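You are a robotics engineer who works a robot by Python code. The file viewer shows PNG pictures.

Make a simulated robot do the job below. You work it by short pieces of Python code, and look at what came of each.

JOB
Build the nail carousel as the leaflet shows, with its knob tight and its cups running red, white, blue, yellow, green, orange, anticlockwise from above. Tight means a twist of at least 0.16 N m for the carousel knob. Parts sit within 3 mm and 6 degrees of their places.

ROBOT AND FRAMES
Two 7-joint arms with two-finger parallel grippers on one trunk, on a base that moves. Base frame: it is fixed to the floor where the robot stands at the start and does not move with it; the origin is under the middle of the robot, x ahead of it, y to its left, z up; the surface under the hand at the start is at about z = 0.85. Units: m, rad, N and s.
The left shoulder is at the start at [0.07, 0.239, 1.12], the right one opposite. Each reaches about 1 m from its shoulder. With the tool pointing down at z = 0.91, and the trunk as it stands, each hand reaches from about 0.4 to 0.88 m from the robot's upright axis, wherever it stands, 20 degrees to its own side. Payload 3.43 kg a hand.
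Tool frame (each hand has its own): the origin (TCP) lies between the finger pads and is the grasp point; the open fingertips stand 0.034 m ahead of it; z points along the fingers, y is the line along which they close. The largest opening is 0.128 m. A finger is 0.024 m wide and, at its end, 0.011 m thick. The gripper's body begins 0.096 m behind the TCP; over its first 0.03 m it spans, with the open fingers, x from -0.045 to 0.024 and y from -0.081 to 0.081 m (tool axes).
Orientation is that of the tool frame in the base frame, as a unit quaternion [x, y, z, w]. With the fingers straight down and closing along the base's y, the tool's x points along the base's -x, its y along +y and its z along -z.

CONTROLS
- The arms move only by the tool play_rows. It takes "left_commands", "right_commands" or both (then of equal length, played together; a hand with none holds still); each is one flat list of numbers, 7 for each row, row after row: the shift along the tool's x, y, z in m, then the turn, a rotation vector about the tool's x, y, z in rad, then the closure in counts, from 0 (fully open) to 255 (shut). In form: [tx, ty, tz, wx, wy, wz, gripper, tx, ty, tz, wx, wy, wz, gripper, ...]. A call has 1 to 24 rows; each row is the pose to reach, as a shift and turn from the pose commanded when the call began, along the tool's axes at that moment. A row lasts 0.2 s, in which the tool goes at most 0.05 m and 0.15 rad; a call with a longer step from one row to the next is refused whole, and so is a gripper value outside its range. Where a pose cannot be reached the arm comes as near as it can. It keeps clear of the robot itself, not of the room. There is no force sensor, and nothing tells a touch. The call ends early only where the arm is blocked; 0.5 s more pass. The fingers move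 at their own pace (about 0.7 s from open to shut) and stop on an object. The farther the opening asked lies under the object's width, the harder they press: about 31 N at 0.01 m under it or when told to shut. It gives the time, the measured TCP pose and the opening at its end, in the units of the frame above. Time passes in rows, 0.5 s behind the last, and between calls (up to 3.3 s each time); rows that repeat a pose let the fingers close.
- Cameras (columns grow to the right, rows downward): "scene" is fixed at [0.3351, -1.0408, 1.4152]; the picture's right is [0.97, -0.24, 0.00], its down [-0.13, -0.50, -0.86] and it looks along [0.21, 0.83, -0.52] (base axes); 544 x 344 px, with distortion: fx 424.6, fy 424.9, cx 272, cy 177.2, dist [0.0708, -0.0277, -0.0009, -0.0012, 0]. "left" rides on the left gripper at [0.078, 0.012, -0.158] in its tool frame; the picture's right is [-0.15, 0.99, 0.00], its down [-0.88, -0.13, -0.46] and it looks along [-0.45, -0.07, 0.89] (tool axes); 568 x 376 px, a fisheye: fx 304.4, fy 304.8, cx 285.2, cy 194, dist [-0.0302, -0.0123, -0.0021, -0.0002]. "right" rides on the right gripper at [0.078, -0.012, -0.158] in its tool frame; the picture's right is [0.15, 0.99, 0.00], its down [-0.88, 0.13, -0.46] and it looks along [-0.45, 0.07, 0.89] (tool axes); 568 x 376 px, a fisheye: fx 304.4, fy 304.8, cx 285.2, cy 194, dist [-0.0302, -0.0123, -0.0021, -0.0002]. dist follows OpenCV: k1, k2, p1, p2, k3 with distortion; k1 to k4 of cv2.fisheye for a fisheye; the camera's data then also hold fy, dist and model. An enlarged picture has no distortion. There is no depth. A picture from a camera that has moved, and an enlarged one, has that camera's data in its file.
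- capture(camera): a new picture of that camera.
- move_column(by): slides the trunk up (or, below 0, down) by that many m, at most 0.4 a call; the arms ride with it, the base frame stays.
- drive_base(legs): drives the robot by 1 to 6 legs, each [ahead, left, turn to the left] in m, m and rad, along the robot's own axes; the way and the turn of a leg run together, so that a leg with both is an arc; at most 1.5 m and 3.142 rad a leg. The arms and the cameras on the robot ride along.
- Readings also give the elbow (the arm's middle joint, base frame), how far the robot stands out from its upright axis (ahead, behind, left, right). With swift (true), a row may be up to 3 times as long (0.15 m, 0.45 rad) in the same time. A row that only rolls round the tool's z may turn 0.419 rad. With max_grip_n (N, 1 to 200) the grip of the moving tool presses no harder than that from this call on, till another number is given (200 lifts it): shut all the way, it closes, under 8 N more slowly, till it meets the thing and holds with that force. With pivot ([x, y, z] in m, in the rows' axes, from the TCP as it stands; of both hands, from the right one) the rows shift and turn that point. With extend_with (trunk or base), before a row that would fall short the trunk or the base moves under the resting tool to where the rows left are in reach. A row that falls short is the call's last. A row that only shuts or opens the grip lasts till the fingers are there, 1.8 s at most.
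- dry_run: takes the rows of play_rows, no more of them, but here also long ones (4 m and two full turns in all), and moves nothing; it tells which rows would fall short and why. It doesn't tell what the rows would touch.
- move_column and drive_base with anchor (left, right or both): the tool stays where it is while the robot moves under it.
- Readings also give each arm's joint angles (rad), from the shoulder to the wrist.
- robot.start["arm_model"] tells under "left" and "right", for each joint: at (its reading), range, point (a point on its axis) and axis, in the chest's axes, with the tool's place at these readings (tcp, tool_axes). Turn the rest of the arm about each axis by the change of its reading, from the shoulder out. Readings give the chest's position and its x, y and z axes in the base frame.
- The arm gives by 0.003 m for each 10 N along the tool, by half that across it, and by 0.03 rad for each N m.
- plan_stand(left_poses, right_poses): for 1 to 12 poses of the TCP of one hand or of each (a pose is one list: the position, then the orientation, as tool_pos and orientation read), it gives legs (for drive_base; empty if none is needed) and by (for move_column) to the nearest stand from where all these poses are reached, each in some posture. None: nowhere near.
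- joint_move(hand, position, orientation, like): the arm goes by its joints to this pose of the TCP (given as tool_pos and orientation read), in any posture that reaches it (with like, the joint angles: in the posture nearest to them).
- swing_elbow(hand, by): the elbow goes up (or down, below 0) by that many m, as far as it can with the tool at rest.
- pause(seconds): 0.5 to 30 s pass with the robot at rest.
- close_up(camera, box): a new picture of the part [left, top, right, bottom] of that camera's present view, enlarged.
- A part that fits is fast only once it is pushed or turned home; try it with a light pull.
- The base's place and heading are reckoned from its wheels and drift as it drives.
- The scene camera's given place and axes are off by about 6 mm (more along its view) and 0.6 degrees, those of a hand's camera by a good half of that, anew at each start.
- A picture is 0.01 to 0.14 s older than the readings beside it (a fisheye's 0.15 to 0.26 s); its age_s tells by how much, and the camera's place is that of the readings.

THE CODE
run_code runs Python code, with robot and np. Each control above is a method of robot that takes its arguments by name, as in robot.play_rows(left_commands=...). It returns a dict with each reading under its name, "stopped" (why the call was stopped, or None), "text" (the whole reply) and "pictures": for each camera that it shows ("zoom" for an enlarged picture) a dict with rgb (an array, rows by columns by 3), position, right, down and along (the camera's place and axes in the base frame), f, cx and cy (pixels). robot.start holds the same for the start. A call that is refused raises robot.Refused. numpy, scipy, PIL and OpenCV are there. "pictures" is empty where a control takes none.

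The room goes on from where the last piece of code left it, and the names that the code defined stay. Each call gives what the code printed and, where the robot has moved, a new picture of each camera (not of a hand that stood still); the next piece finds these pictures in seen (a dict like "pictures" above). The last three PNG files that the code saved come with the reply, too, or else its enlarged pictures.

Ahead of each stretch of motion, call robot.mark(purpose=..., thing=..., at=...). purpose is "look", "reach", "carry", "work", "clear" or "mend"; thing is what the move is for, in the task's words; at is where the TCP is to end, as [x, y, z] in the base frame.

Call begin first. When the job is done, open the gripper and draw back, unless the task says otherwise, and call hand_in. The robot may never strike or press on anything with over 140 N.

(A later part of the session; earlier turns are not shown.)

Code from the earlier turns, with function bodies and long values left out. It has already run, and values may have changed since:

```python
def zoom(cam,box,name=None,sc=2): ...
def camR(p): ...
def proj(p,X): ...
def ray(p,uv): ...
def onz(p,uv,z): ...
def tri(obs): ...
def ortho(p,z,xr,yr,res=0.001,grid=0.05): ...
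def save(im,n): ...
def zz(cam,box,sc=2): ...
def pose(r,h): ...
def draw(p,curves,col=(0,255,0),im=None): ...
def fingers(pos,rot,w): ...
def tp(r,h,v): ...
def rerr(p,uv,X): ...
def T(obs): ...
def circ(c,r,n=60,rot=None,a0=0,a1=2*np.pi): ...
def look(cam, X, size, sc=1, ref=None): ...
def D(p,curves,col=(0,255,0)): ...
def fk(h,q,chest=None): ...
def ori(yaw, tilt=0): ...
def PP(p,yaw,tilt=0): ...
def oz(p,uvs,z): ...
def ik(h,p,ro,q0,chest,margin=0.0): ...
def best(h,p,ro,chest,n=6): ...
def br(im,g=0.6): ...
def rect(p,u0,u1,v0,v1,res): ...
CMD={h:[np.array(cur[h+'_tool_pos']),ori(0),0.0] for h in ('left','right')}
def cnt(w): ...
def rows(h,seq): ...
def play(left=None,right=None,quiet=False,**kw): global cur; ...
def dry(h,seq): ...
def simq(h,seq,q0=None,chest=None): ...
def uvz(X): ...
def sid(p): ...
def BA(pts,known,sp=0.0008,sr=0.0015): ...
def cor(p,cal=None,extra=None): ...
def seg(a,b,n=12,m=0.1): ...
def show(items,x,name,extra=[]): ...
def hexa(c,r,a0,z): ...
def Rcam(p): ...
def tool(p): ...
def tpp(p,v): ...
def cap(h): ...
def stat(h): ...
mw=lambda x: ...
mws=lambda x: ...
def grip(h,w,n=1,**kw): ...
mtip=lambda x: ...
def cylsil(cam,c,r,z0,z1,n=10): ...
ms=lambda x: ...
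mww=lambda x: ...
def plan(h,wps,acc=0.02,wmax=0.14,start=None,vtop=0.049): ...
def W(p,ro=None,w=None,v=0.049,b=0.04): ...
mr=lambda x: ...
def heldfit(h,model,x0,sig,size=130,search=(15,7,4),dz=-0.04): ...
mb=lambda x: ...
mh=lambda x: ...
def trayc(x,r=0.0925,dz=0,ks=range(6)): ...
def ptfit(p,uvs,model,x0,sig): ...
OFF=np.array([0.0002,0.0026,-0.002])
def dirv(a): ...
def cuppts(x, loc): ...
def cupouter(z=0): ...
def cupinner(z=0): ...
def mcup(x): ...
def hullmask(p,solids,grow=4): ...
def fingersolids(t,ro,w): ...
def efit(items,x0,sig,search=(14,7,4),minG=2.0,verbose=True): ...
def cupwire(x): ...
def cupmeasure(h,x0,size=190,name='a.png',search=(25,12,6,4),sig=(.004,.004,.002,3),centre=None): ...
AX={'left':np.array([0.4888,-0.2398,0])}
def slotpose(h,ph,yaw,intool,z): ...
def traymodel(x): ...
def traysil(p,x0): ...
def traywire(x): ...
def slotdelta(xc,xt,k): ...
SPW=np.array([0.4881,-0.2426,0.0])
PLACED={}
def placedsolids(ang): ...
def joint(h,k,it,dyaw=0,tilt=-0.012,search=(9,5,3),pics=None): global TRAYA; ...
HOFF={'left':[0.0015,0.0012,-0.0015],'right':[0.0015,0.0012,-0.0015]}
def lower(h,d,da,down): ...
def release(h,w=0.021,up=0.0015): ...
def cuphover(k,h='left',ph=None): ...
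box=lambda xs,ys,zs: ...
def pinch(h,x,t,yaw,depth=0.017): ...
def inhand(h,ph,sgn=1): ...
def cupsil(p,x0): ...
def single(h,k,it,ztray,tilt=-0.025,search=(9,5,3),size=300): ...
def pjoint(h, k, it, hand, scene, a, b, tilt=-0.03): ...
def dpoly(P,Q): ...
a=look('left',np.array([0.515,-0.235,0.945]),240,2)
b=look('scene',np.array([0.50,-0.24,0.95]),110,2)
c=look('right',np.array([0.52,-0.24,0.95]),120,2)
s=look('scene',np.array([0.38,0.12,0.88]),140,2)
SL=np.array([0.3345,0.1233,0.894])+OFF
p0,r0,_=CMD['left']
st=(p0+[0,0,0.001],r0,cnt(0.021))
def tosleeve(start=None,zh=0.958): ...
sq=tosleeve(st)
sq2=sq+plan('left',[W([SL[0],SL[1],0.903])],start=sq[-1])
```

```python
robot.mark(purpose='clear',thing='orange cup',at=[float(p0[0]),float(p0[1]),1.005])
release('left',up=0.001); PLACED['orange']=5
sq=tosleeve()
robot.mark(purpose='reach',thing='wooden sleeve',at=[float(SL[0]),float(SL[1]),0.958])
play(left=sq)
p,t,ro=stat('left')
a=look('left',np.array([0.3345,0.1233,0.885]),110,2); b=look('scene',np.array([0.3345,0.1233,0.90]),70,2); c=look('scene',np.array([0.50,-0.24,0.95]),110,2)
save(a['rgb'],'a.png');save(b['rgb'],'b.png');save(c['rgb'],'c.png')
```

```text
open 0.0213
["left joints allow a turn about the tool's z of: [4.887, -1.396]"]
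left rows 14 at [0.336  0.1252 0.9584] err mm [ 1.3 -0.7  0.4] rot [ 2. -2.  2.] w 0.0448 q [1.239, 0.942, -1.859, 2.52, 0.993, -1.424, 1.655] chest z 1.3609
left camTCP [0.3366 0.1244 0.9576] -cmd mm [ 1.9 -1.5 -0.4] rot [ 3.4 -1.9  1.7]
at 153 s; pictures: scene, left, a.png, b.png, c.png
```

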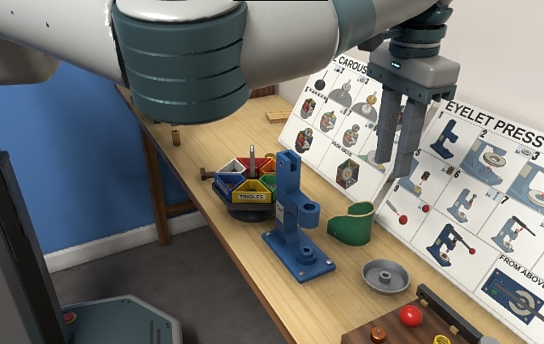

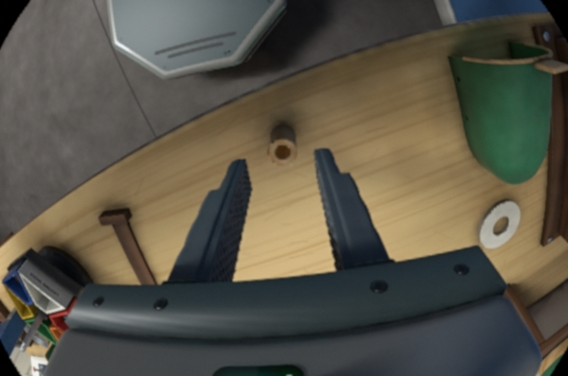

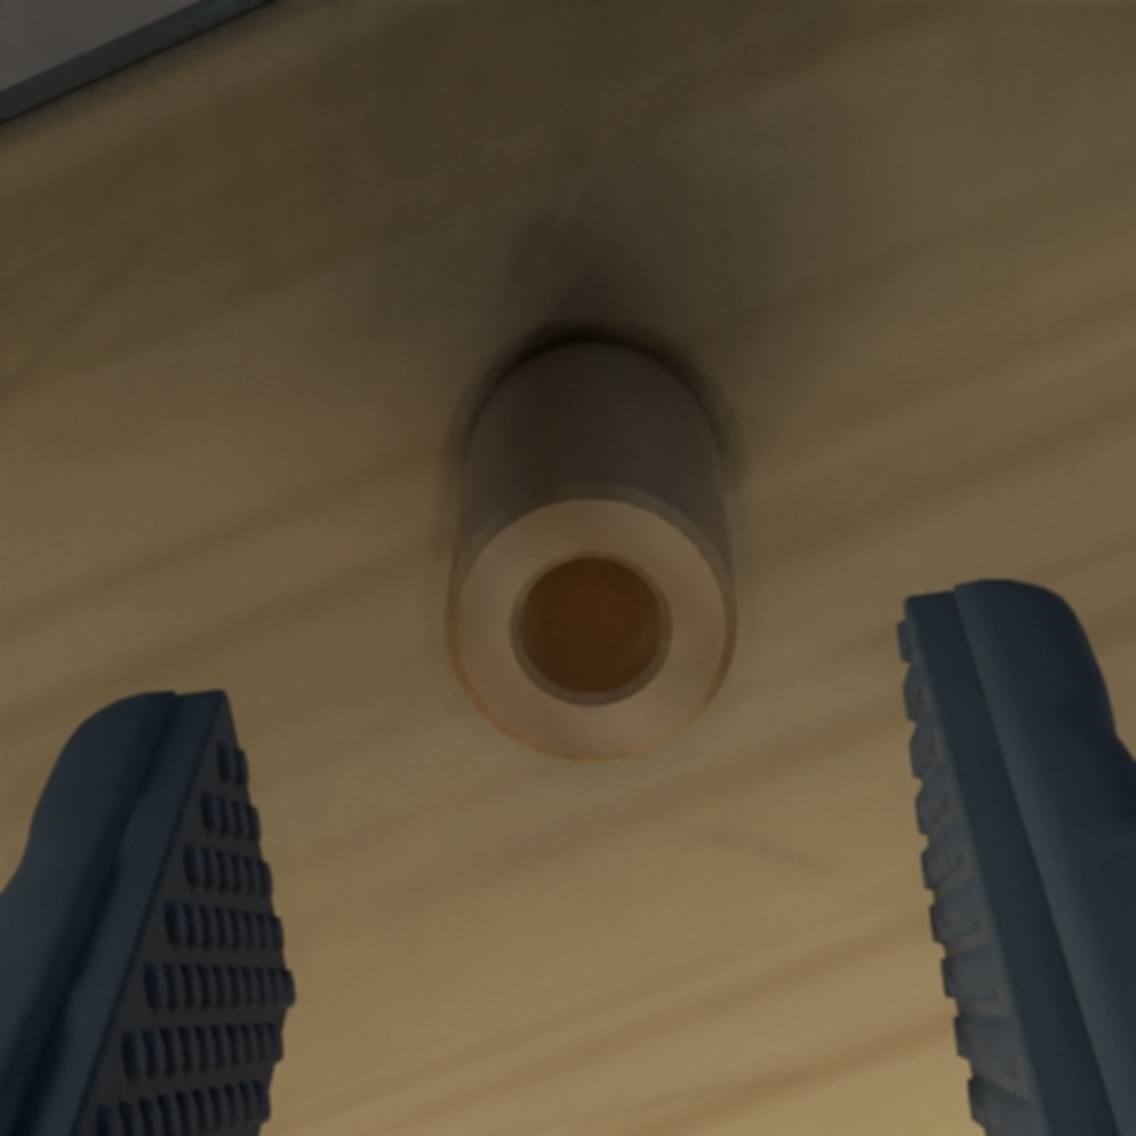

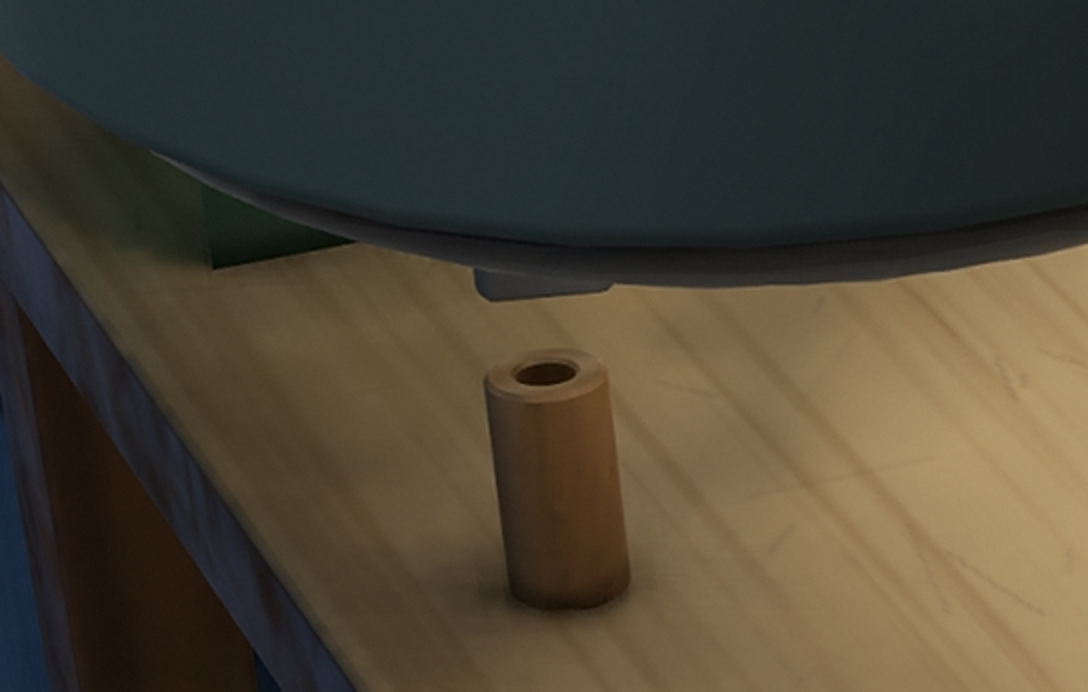

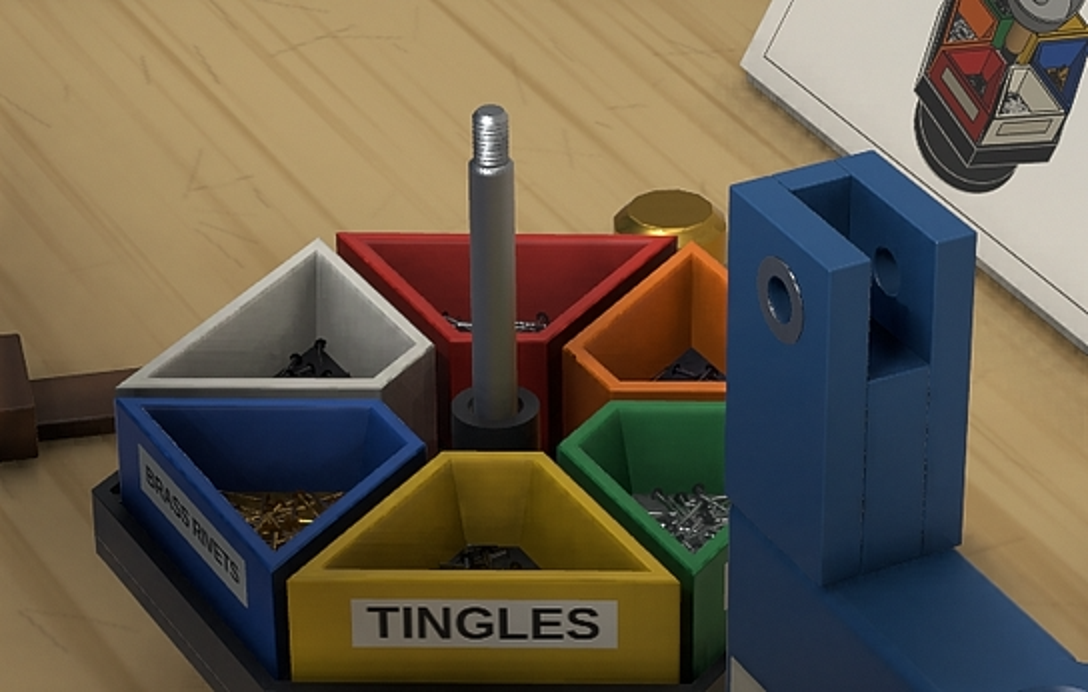

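```python
print(oz(a,(592,629),0.894), oz(a,(592,629),0.898), T([(a,(592,629)),(b,(547,373))]))
ab=dict(a,rgb=br(a['rgb'],1.8)); bb=dict(b,rgb=br(b['rgb'],1.6))
def slm(cam):
    cm=cor(cam)
    def m(x):
        c_=np.array([x[0],x[1],0]); 
        d_=cm['position'][:2]-x[:2]; an=np.arctan2(d_[1],d_[0])
        return [circ(c_+[0,0,x[2]],x[5]),circ(c_+[0,0,x[2]],x[3]-0.0007,30,a0=an-1.3,a1=an+1.3),circ(c_+[0,0,x[2]-0.0007],x[3],30,a0=an+1.7,a1=an+4.6),circ(c_+[0,0,x[4]+0.0005],x[3],30,a0=an-1.2,a1=an+1.2)]+cylsil(cm,c_,x[3],x[4]+0.004,x[2]-0.004)
    return m
c0=oz(a,(592,629),0.896)
xa=efit([(ab,slm(ab))],[c0[0],c0[1],0.896,0.012,0.851,0.0065],[.003,.003,.004,.001,.0005,.001],search=(10,5,3),minG=1.0)
c1=oz(b,(547,373),0.896)
xb=efit([(bb,slm(bb))],[c1[0],c1[1],0.896,0.012,0.851,0.0065],[.003,.003,.004,.001,.0005,.001],search=(10,5,3),minG=1.0)
save(D(ab,slm(ab)(xa)+fingers(t,ro,0.0448)),'a.png'); save(D(bb,slm(bb)(xb)+fingers(t,ro,0.0448)),'b.png'); print(xa[:3]-t)
```

```text
[0.3347 0.125  0.894 ] [0.3333 0.1252 0.898 ] (array([0.3347, 0.125 , 0.8938]), [0.0, 0.0])
fit [0.3334 0.1251 0.8977 0.0121 0.851  0.0062] n 96 inl 0.92 med 0.26
fit [0.3342 0.1216 0.8951 0.0114 0.8511 0.0054] n 146 inl 0.87 med 0.64
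[-0.0032  0.0007 -0.06  ]
at 153 s; pictures: a.png, b.png
```

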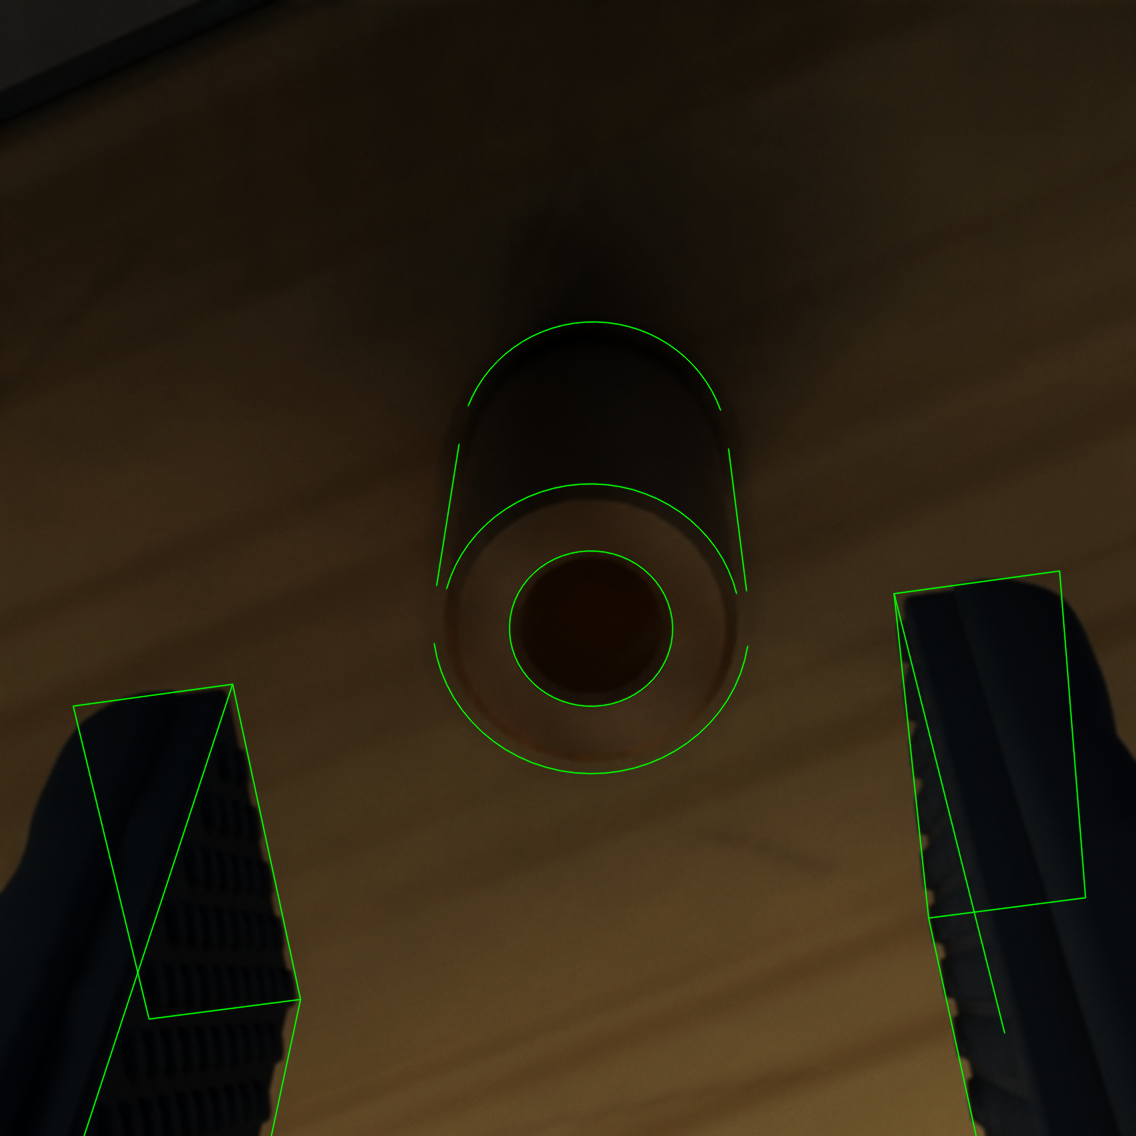

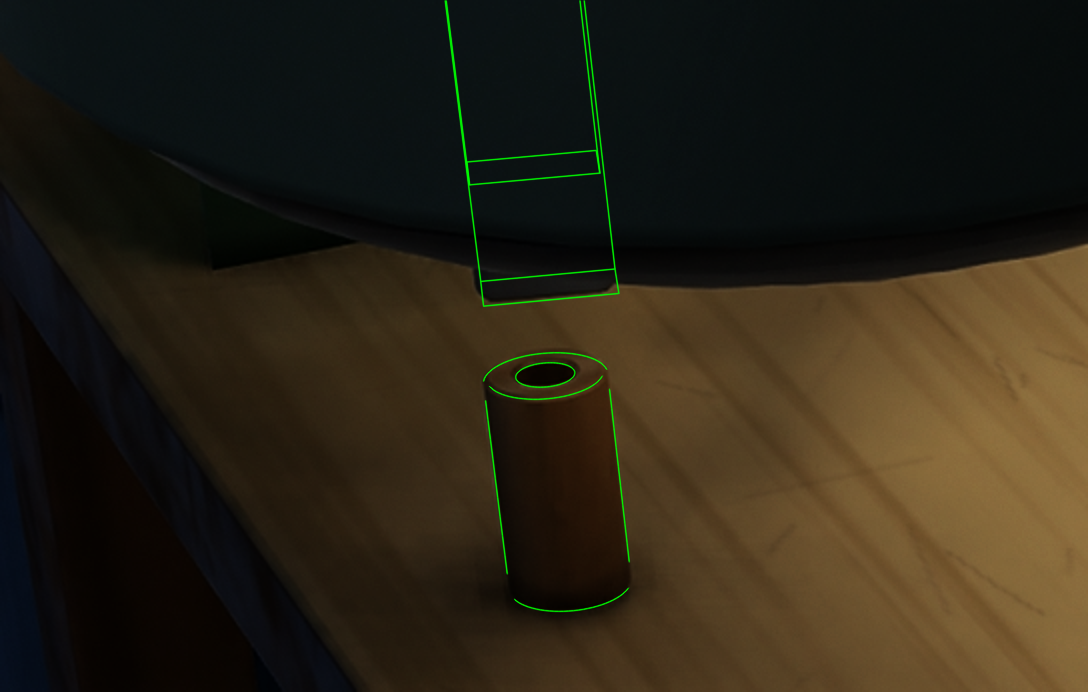

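```python
ab=dict(a,rgb=br(a['rgb'],0.6)); bb=dict(b,rgb=br(b['rgb'],0.7))
c0=oz(a,(592,629),0.894)
xa=efit([(ab,slm(ab))],[c0[0],c0[1],0.894,0.0114,0.851,0.0063],[.003,.003,.004,.0002,.003,.001],search=(8,5,3),minG=0.6)
save(D(ab,slm(ab)(xa)),'a.png'); print(xa[:3]-t)
```

```text
fit [0.3142 0.1282 0.9525 0.0083 0.9206 0.0046] n 173 inl 0.91 med 0.3
[-0.0224  0.0038 -0.0051]
at 153 s; pictures: a.png
```

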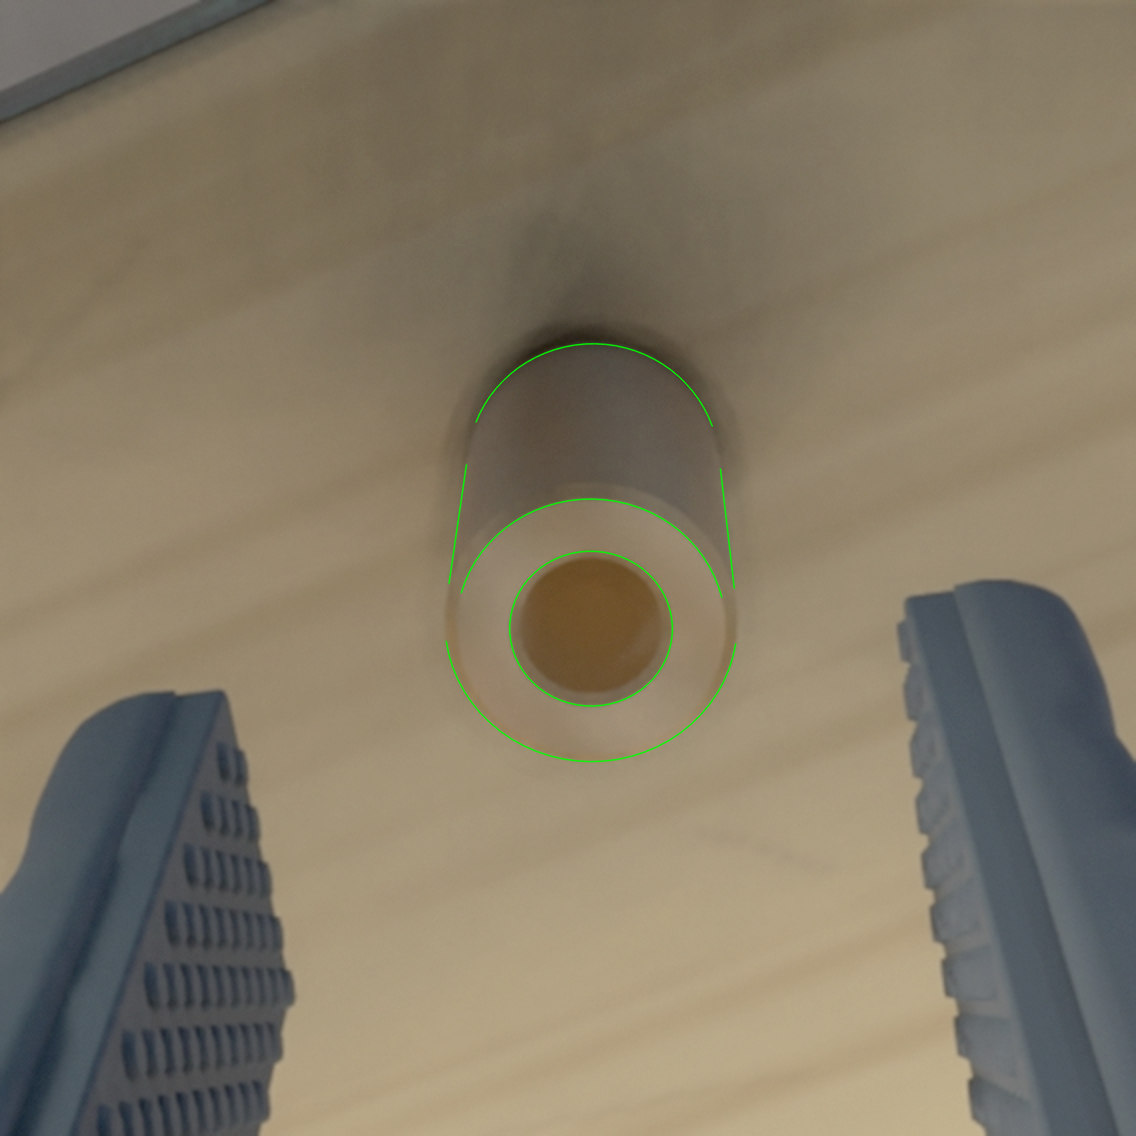

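```python
g=np.array([0.3342,0.1265,0.903])
robot.mark(purpose='reach',thing='wooden sleeve',at=[float(v) for v in g])
sq=plan('left',[W(g+[0,0,0.03],ori(0),w=0.038,b=0.005),W(g,v=0.015)])
play(left=sq+[(g,ori(0),255)],max_grip_n=30)
p,t,ro=stat('left')
a=look('left',np.array([0.3345,0.1245,0.885]),110,2); b=look('scene',np.array([0.3345,0.1233,0.885]),70,2)
save(br(a['rgb'],0.6),'a.png');save(br(b['rgb'],0.7),'b.png')
```

```text
["left joints allow a turn about the tool's z of: [4.887, -1.571]"]
left rows 6 at [0.3353 0.1271 0.9033] err mm [1.1 0.6 0.3] rot [0. 2. 0.] w 0.0218 q [1.134, 0.918, -1.909, 2.416, 0.864, -1.353, 1.628] chest z 1.3645
left camTCP [0.3341 0.1261 0.9029] -cmd mm [-0.1 -0.4 -0.1] rot [5.6 1.3 1.9]
at 155 s; pictures: scene, left, a.png, b.png
```

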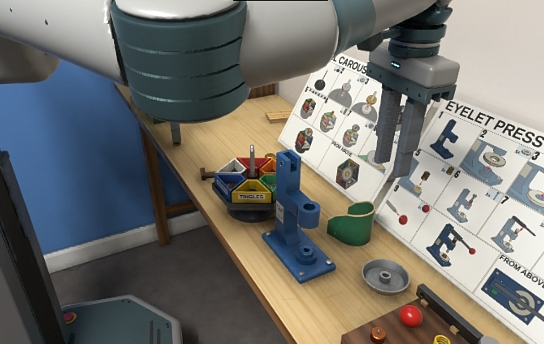

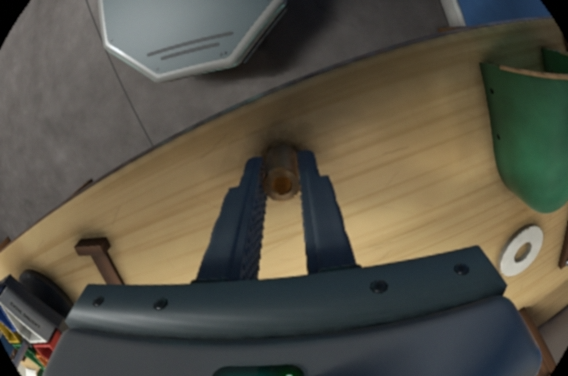

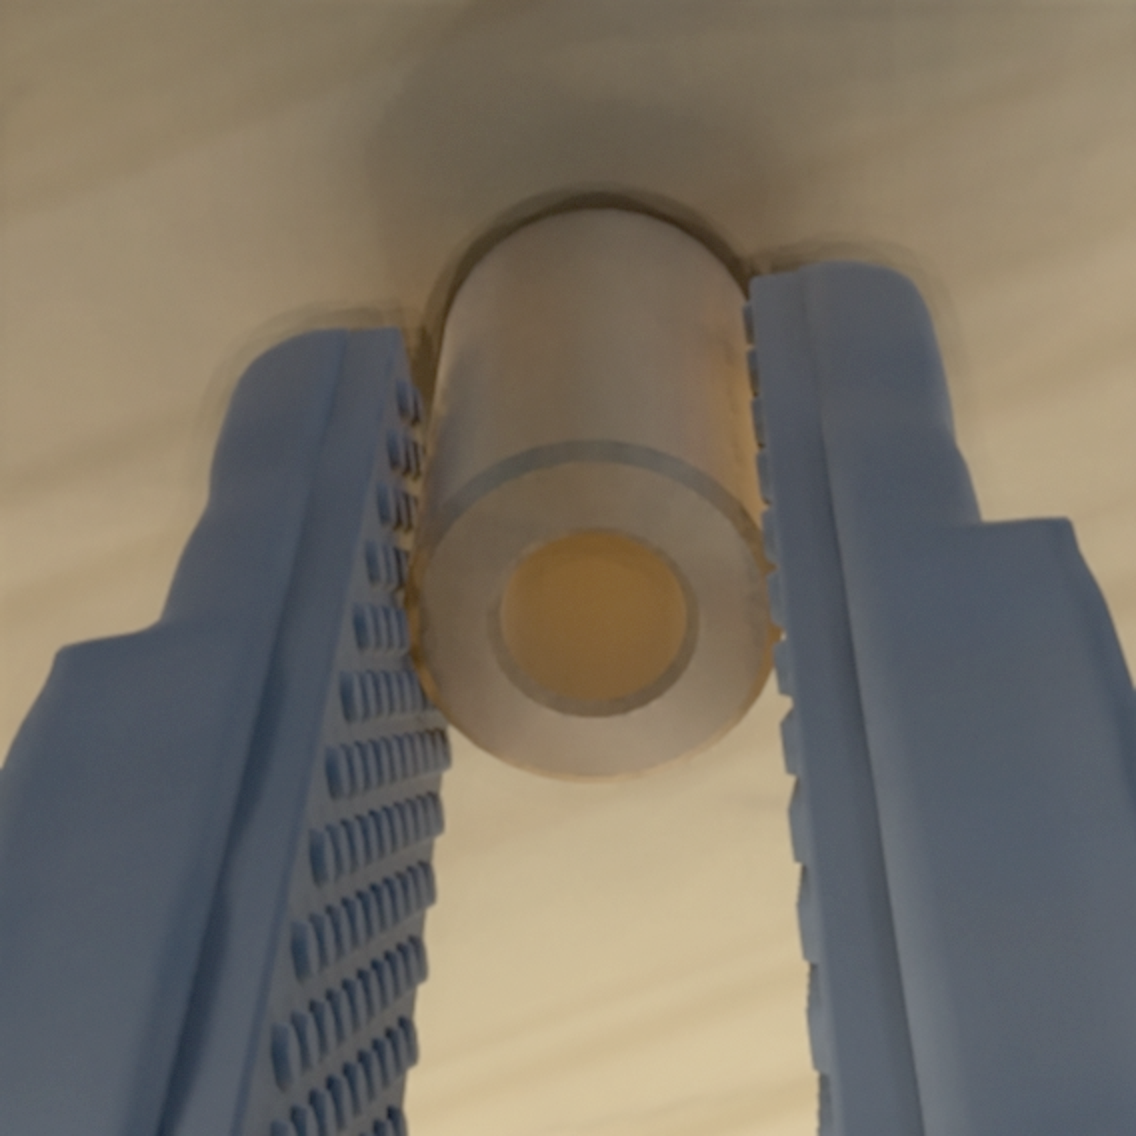

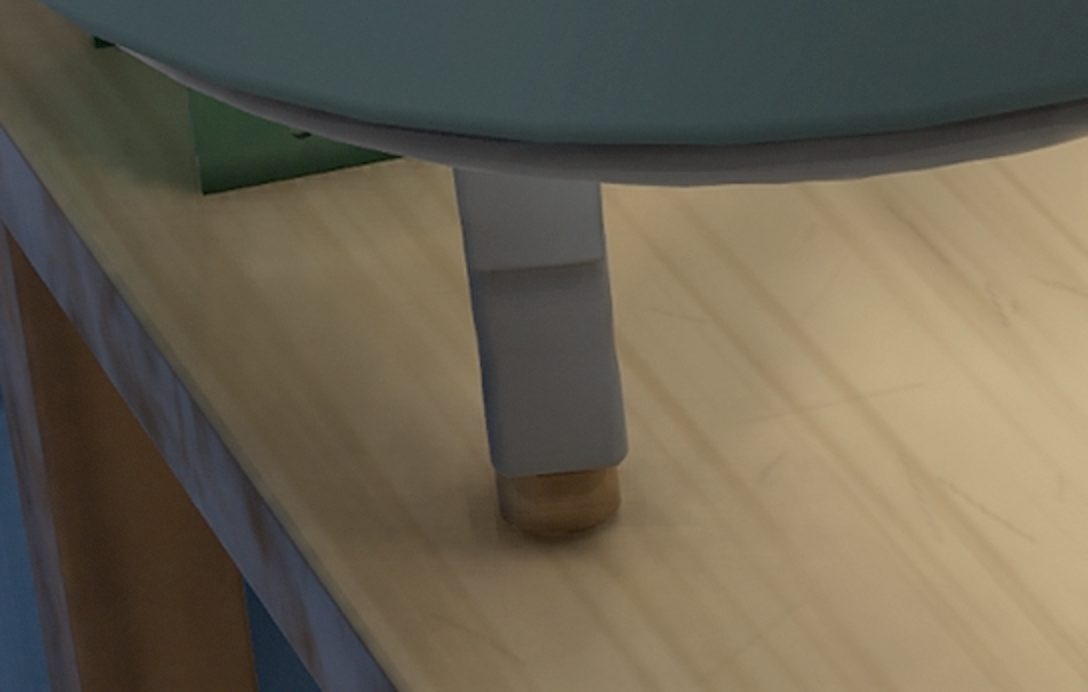

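```python
ab=dict(a,rgb=br(a['rgb'],0.6))
def slm2(cam):
    cm=cor(cam)
    def m(x):
        c_=np.array([x[0],x[1],0]); d_=cm['position'][:2]-x[:2]; an=np.arctan2(d_[1],d_[0])
        return [circ(c_+[0,0,x[2]],x[4],30,a0=an+1.3,a1=an+5.0),circ(c_+[0,0,x[2]],x[3]-x[5],30,a0=an-1.1,a1=an+1.1),circ(c_+[0,0,x[2]-x[5]],x[3],30,a0=an-1.1,a1=an+1.1),circ(c_+[0,0,x[2]-x[5]],x[3],30,a0=an+2.2,a1=an+4.1),circ(c_+[0,0,0.851+x[5]],x[3],30,a0=an-1.0,a1=an+1.0)]
    return m
c0=oz(a,(594,618),0.894)
xa=efit([(ab,slm2(ab))],[c0[0],c0[1],0.894,0.0113,0.0063,0.0008],[.003,.003,.004,.001,.001,.0003],search=(8,5,3),minG=0.6)
save(D(ab,slm2(ab)(xa)),'a.png'); print(ro.inv().apply(xa[:3]-t), ro.inv().apply(np.r_[xa[:2],0.851]-t))
g0=CMD['left'][0]
def tospin():
    return plan('left',[W(g0+[0.004,-0.004,0.045],b=0.015),W([0.42,0.0,1.03],b=0.08),W([0.475,-0.17,1.088],b=0.05),W([0.4887,-0.2398,1.085],b=0.008),W([0.4887,-0.2398,1.070],v=0.015)])
sq=tospin()
for s_,q in zip(sq,simq('left',sq)): print(s_[0],q[0].round(2),np.round(q[1],4))
dry('left',sq)
```

```text
fit [0.3329 0.1262 0.8958 0.0113 0.0063 0.001 ] n 155 inl 0.9 med 0.44
[0.0012 0.0001 0.0071] [ 0.0012 -0.0002  0.0519]
[0.335  0.1257 0.9124] [ 1.15  0.91 -1.9   2.42  0.89 -1.36  1.63] 0.0
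[0.338  0.1225 0.9403] [ 1.2   0.92 -1.87  2.47  0.96 -1.4   1.64] 0.0
[0.3574 0.0937 0.9673] [ 1.26  0.83 -1.82  2.45  1.07 -1.44  1.68] 0.0
[0.3806 0.0591 0.9905] [ 1.31  0.73 -1.77  2.41  1.17 -1.47  1.71] 0.0
[0.4025 0.023  1.0126] [ 1.36  0.63 -1.73  2.34  1.26 -1.49  1.73] 0.0
[ 0.4218 -0.0158  1.0322] [ 1.4   0.53 -1.69  2.26  1.33 -1.51  1.75] 0.0
[ 0.4382 -0.0571  1.0493] [ 1.43  0.43 -1.65  2.18  1.38 -1.53  1.76] 0.0
[ 0.4524 -0.1001  1.0641] [ 1.45  0.32 -1.63  2.08  1.43 -1.55  1.76] 0.0
[ 0.4663 -0.1432  1.0788] [ 1.47  0.22 -1.6   1.97  1.46 -1.56  1.75] 0.0
[ 0.4784 -0.1885  1.0865] [ 1.48  0.12 -1.59  1.84  1.48 -1.57  1.73] 0.0
[ 0.4857 -0.2245  1.0857] [ 1.48  0.03 -1.59  1.74  1.48 -1.56  1.7 ] 0.0
[ 0.4887 -0.2397  1.079 ] [ 1.47 -0.   -1.6   1.69  1.47 -1.56  1.69] 0.0
[ 0.4887 -0.2398  1.07  ] [ 1.46 -0.   -1.61  1.69  1.46 -1.55  1.69] 0.0
left 13 every row is in reach
at 155 s; pictures: scene, a.png
```

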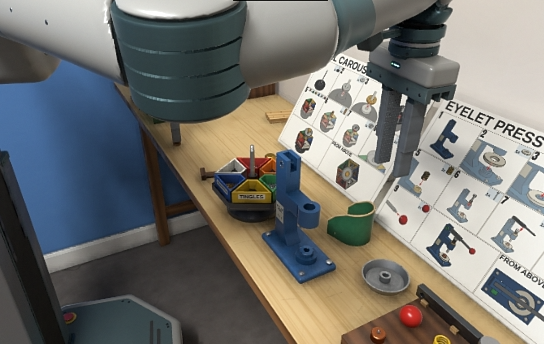

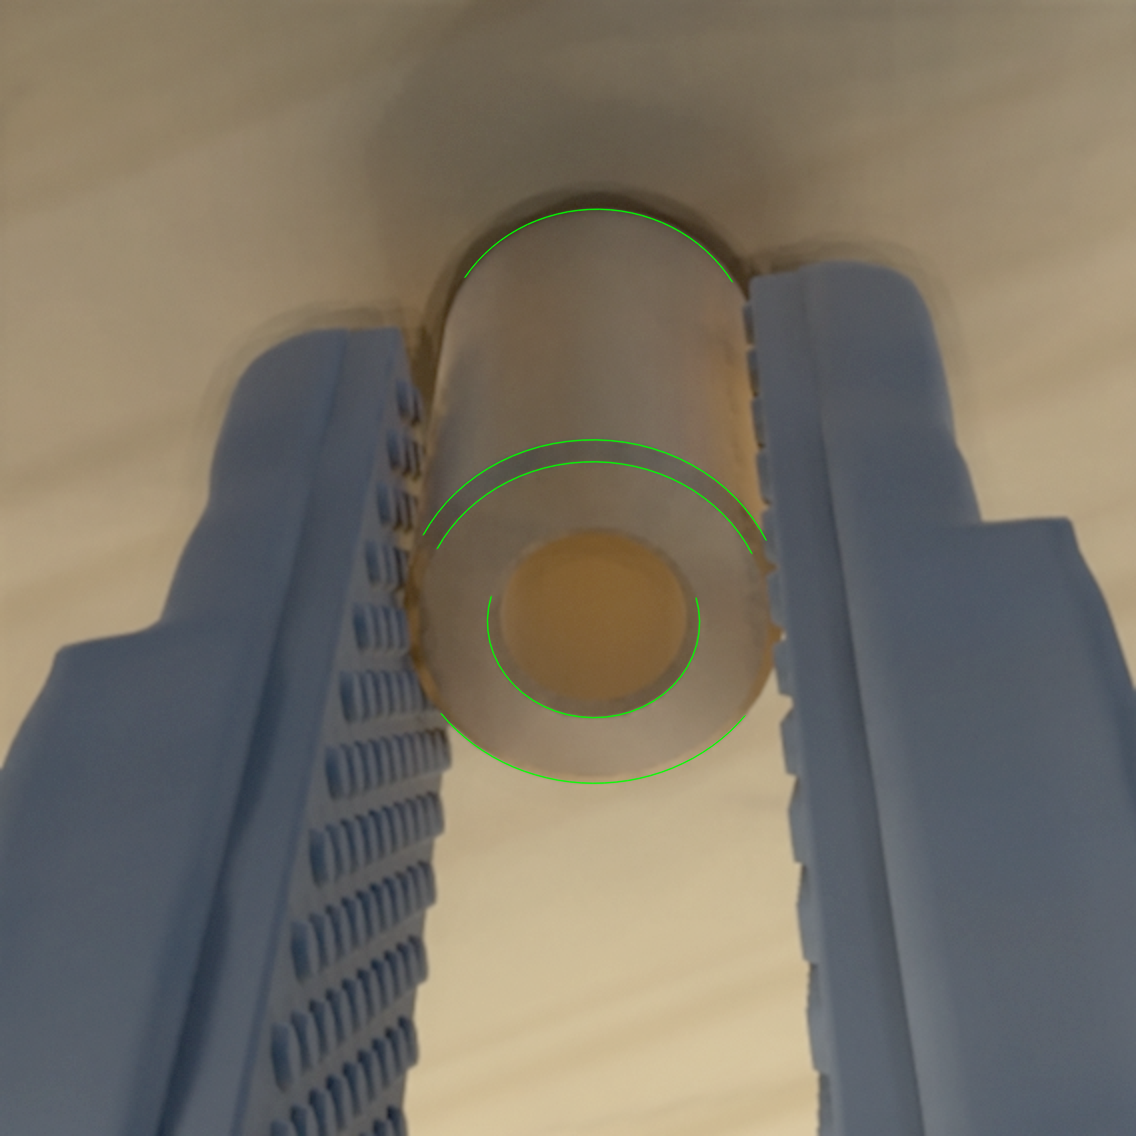

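```python
tg=np.array([0.4895,-0.2398,1.071])
robot.mark(purpose='carry',thing='wooden sleeve',at=[0.4895,-0.2398,0.990])
sq=plan('left',[W(g0+[0.004,-0.004,0.045],b=0.015),W([0.42,0.0,1.03],b=0.08),W([0.475,-0.17,1.088],b=0.05),W([tg[0],tg[1],1.085],b=0.008),W(tg,v=0.015)])
play(left=sq)
p,t,ro=stat('left')
a=look('left',np.array([0.4885,-0.241,1.01]),130,2); b=look('scene',np.array([0.4881,-0.2426,1.015]),70,2); c=look('right',np.array([0.4881,-0.2426,1.015]),70,2)
save(br(a['rgb'],0.7),'a.png');save(br(b['rgb'],0.8),'b.png');save(br(c['rgb'],0.8),'c.png')
```

```text
["left joints allow a turn about the tool's z of: [4.712, -1.396]"]
left rows 13 at [ 0.4899 -0.241   1.0714] err mm [ 0.4 -1.2  0.4] rot [0. 0. 0.] w 0.0218 q [1.461, 0.005, -1.599, 1.703, 1.456, -1.559, 1.702] chest z 1.3659
left camTCP [ 0.4903 -0.2398  1.071 ] -cmd mm [ 0.8 -0.   0. ] rot [3.9 0.3 0.5]
at 158 s; pictures: scene, left, a.png, b.png, c.png
```

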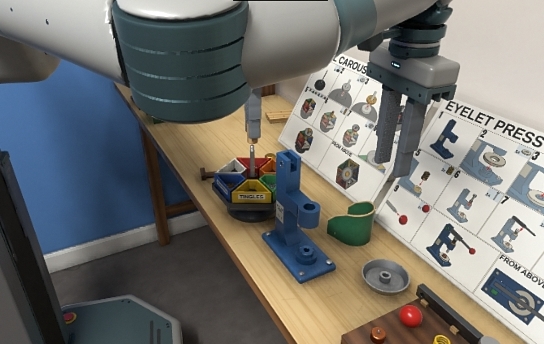

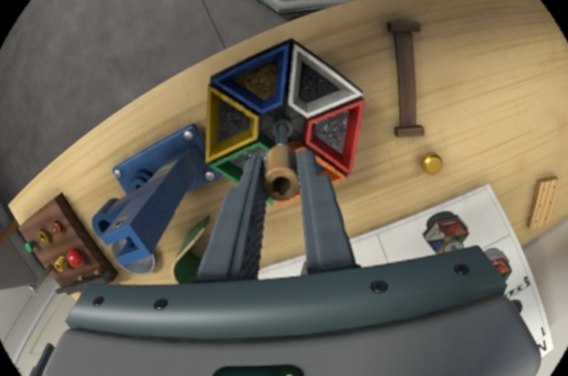

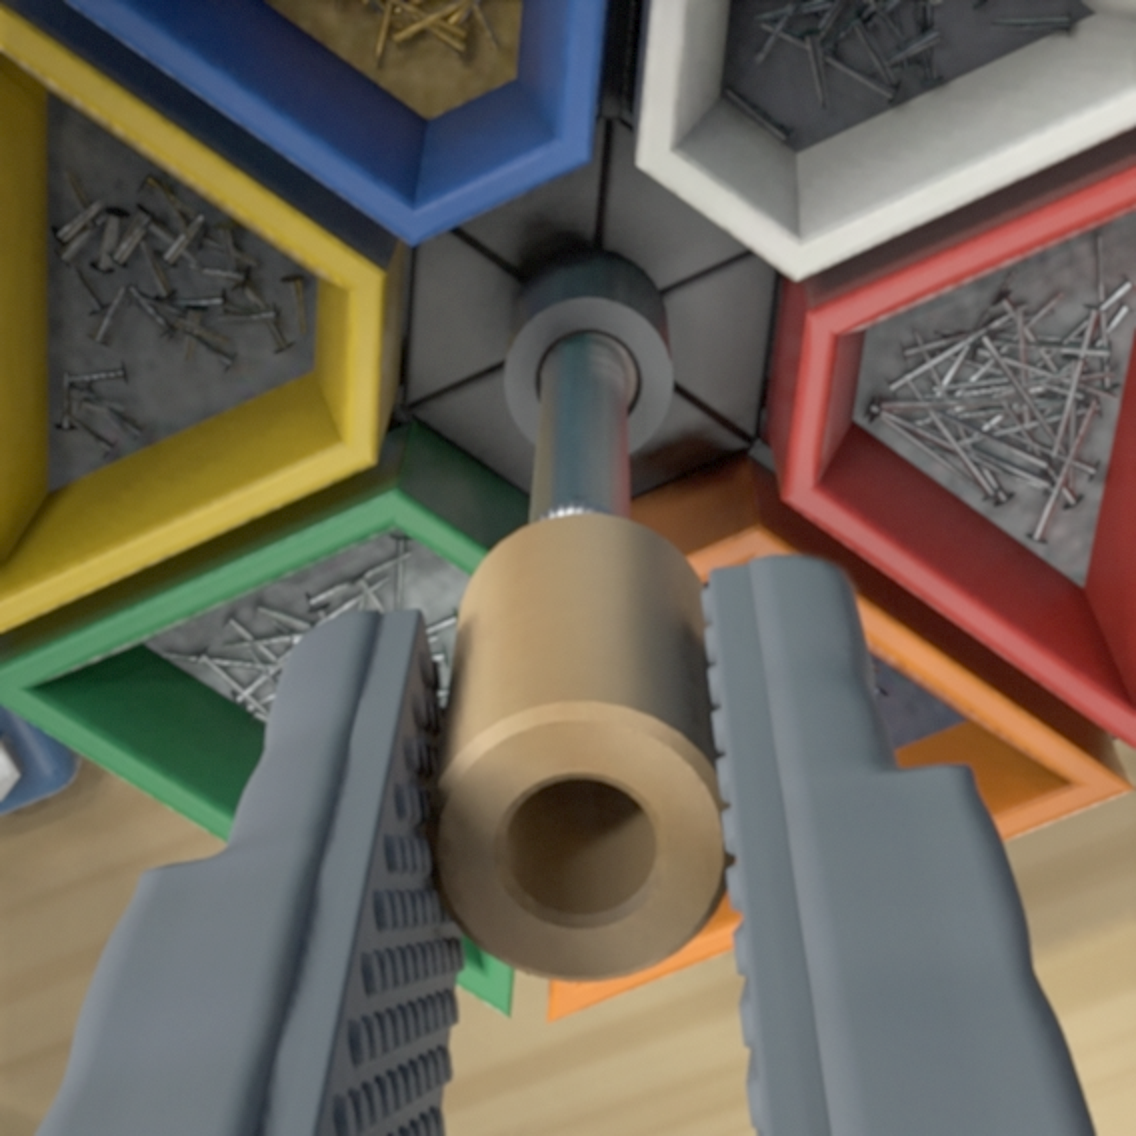

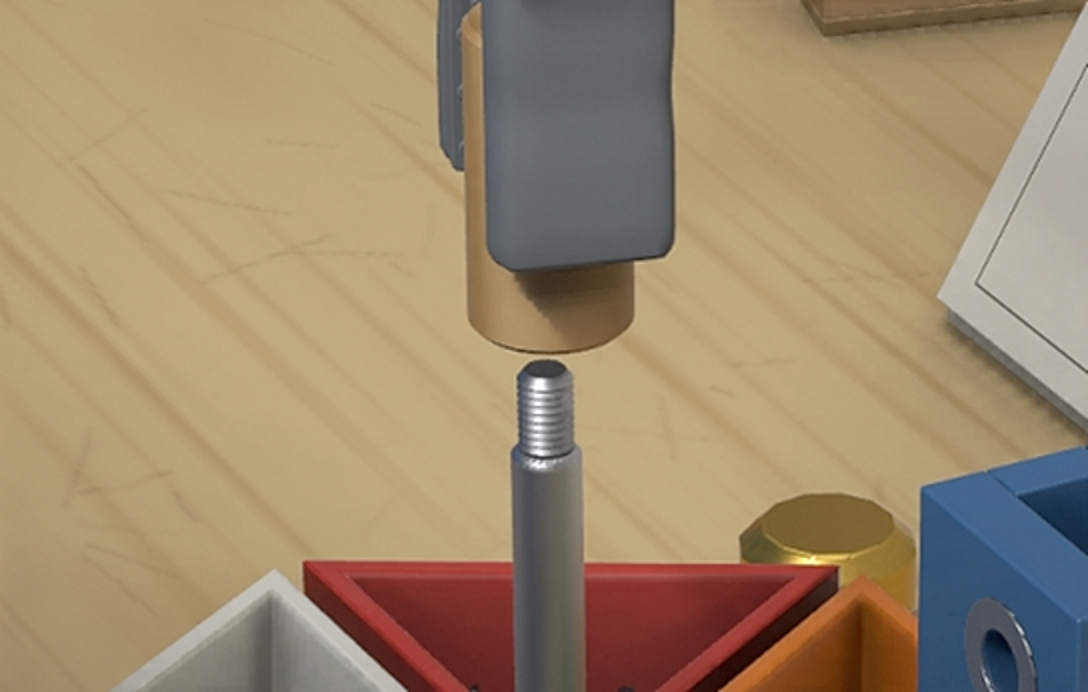

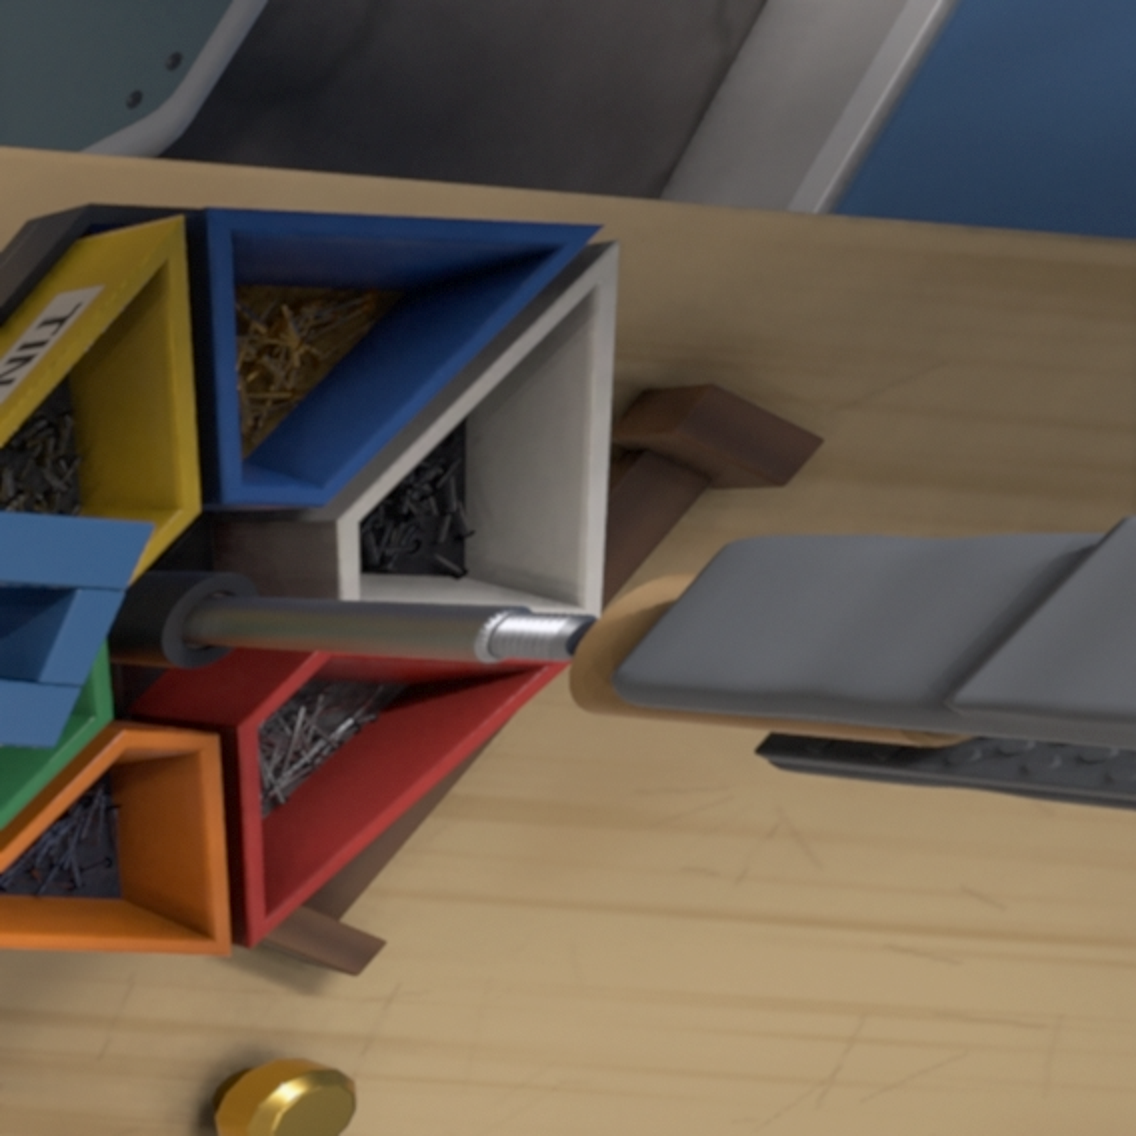

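```python
def lat(cam,zs,rs,zp,rp,c_s,c_p,name):
    cm=cor(cam); d_=np.array(c_p)-cm['position'][:2]; d_/=np.linalg.norm(d_); n_=np.array([-d_[1],d_[0]])
    def m(x): return cylsil(cm,c_s+n_*x[0],x[1],*zs)+cylsil(cm,c_p+n_*x[2],x[3],*zp)
    x=efit([(cam,m)],[0,rs,0,rp],[.002,.0005,.002,.0003],search=(12,6,3),minG=1.0)
    save(D(cam,m(x)),name); print('n',n_,'part-spindle mm',(x[0]-x[2])*1e3); return n_,x[0]-x[2]
bb=dict(b,rgb=br(b['rgb'],0.8)); ab=dict(a,rgb=br(a['rgb'],0.7))
n1,e1=lat(bb,(1.0195,1.026),0.0113,(0.97,0.997),0.005,SPW[:2],SPW[:2],'b.png')
cs=t[:2]+ro.apply([0.001,0,0.05])[:2]
n2,e2=lat(ab,(1.021,1.030),0.0113,(0.965,0.995),0.005,cs,cs,'a.png')
print(np.linalg.solve(np.array([n1,n2]),[e1,e2])*1e3)
```

```text
fit [-0.0009  0.0114  0.0001  0.005 ] n 40 inl 1.0 med 0.13
n [-0.9811  0.1938] part-spindle mm -0.9904536610581101
fit [-0.0005  0.0108 -0.0009  0.0051] n 38 inl 1.0 med 0.3
n [0.1624 0.9867] part-spindle mm 0.3632566976715992
[1.0482 0.1956]
at 158 s; pictures: b.png, a.png
```

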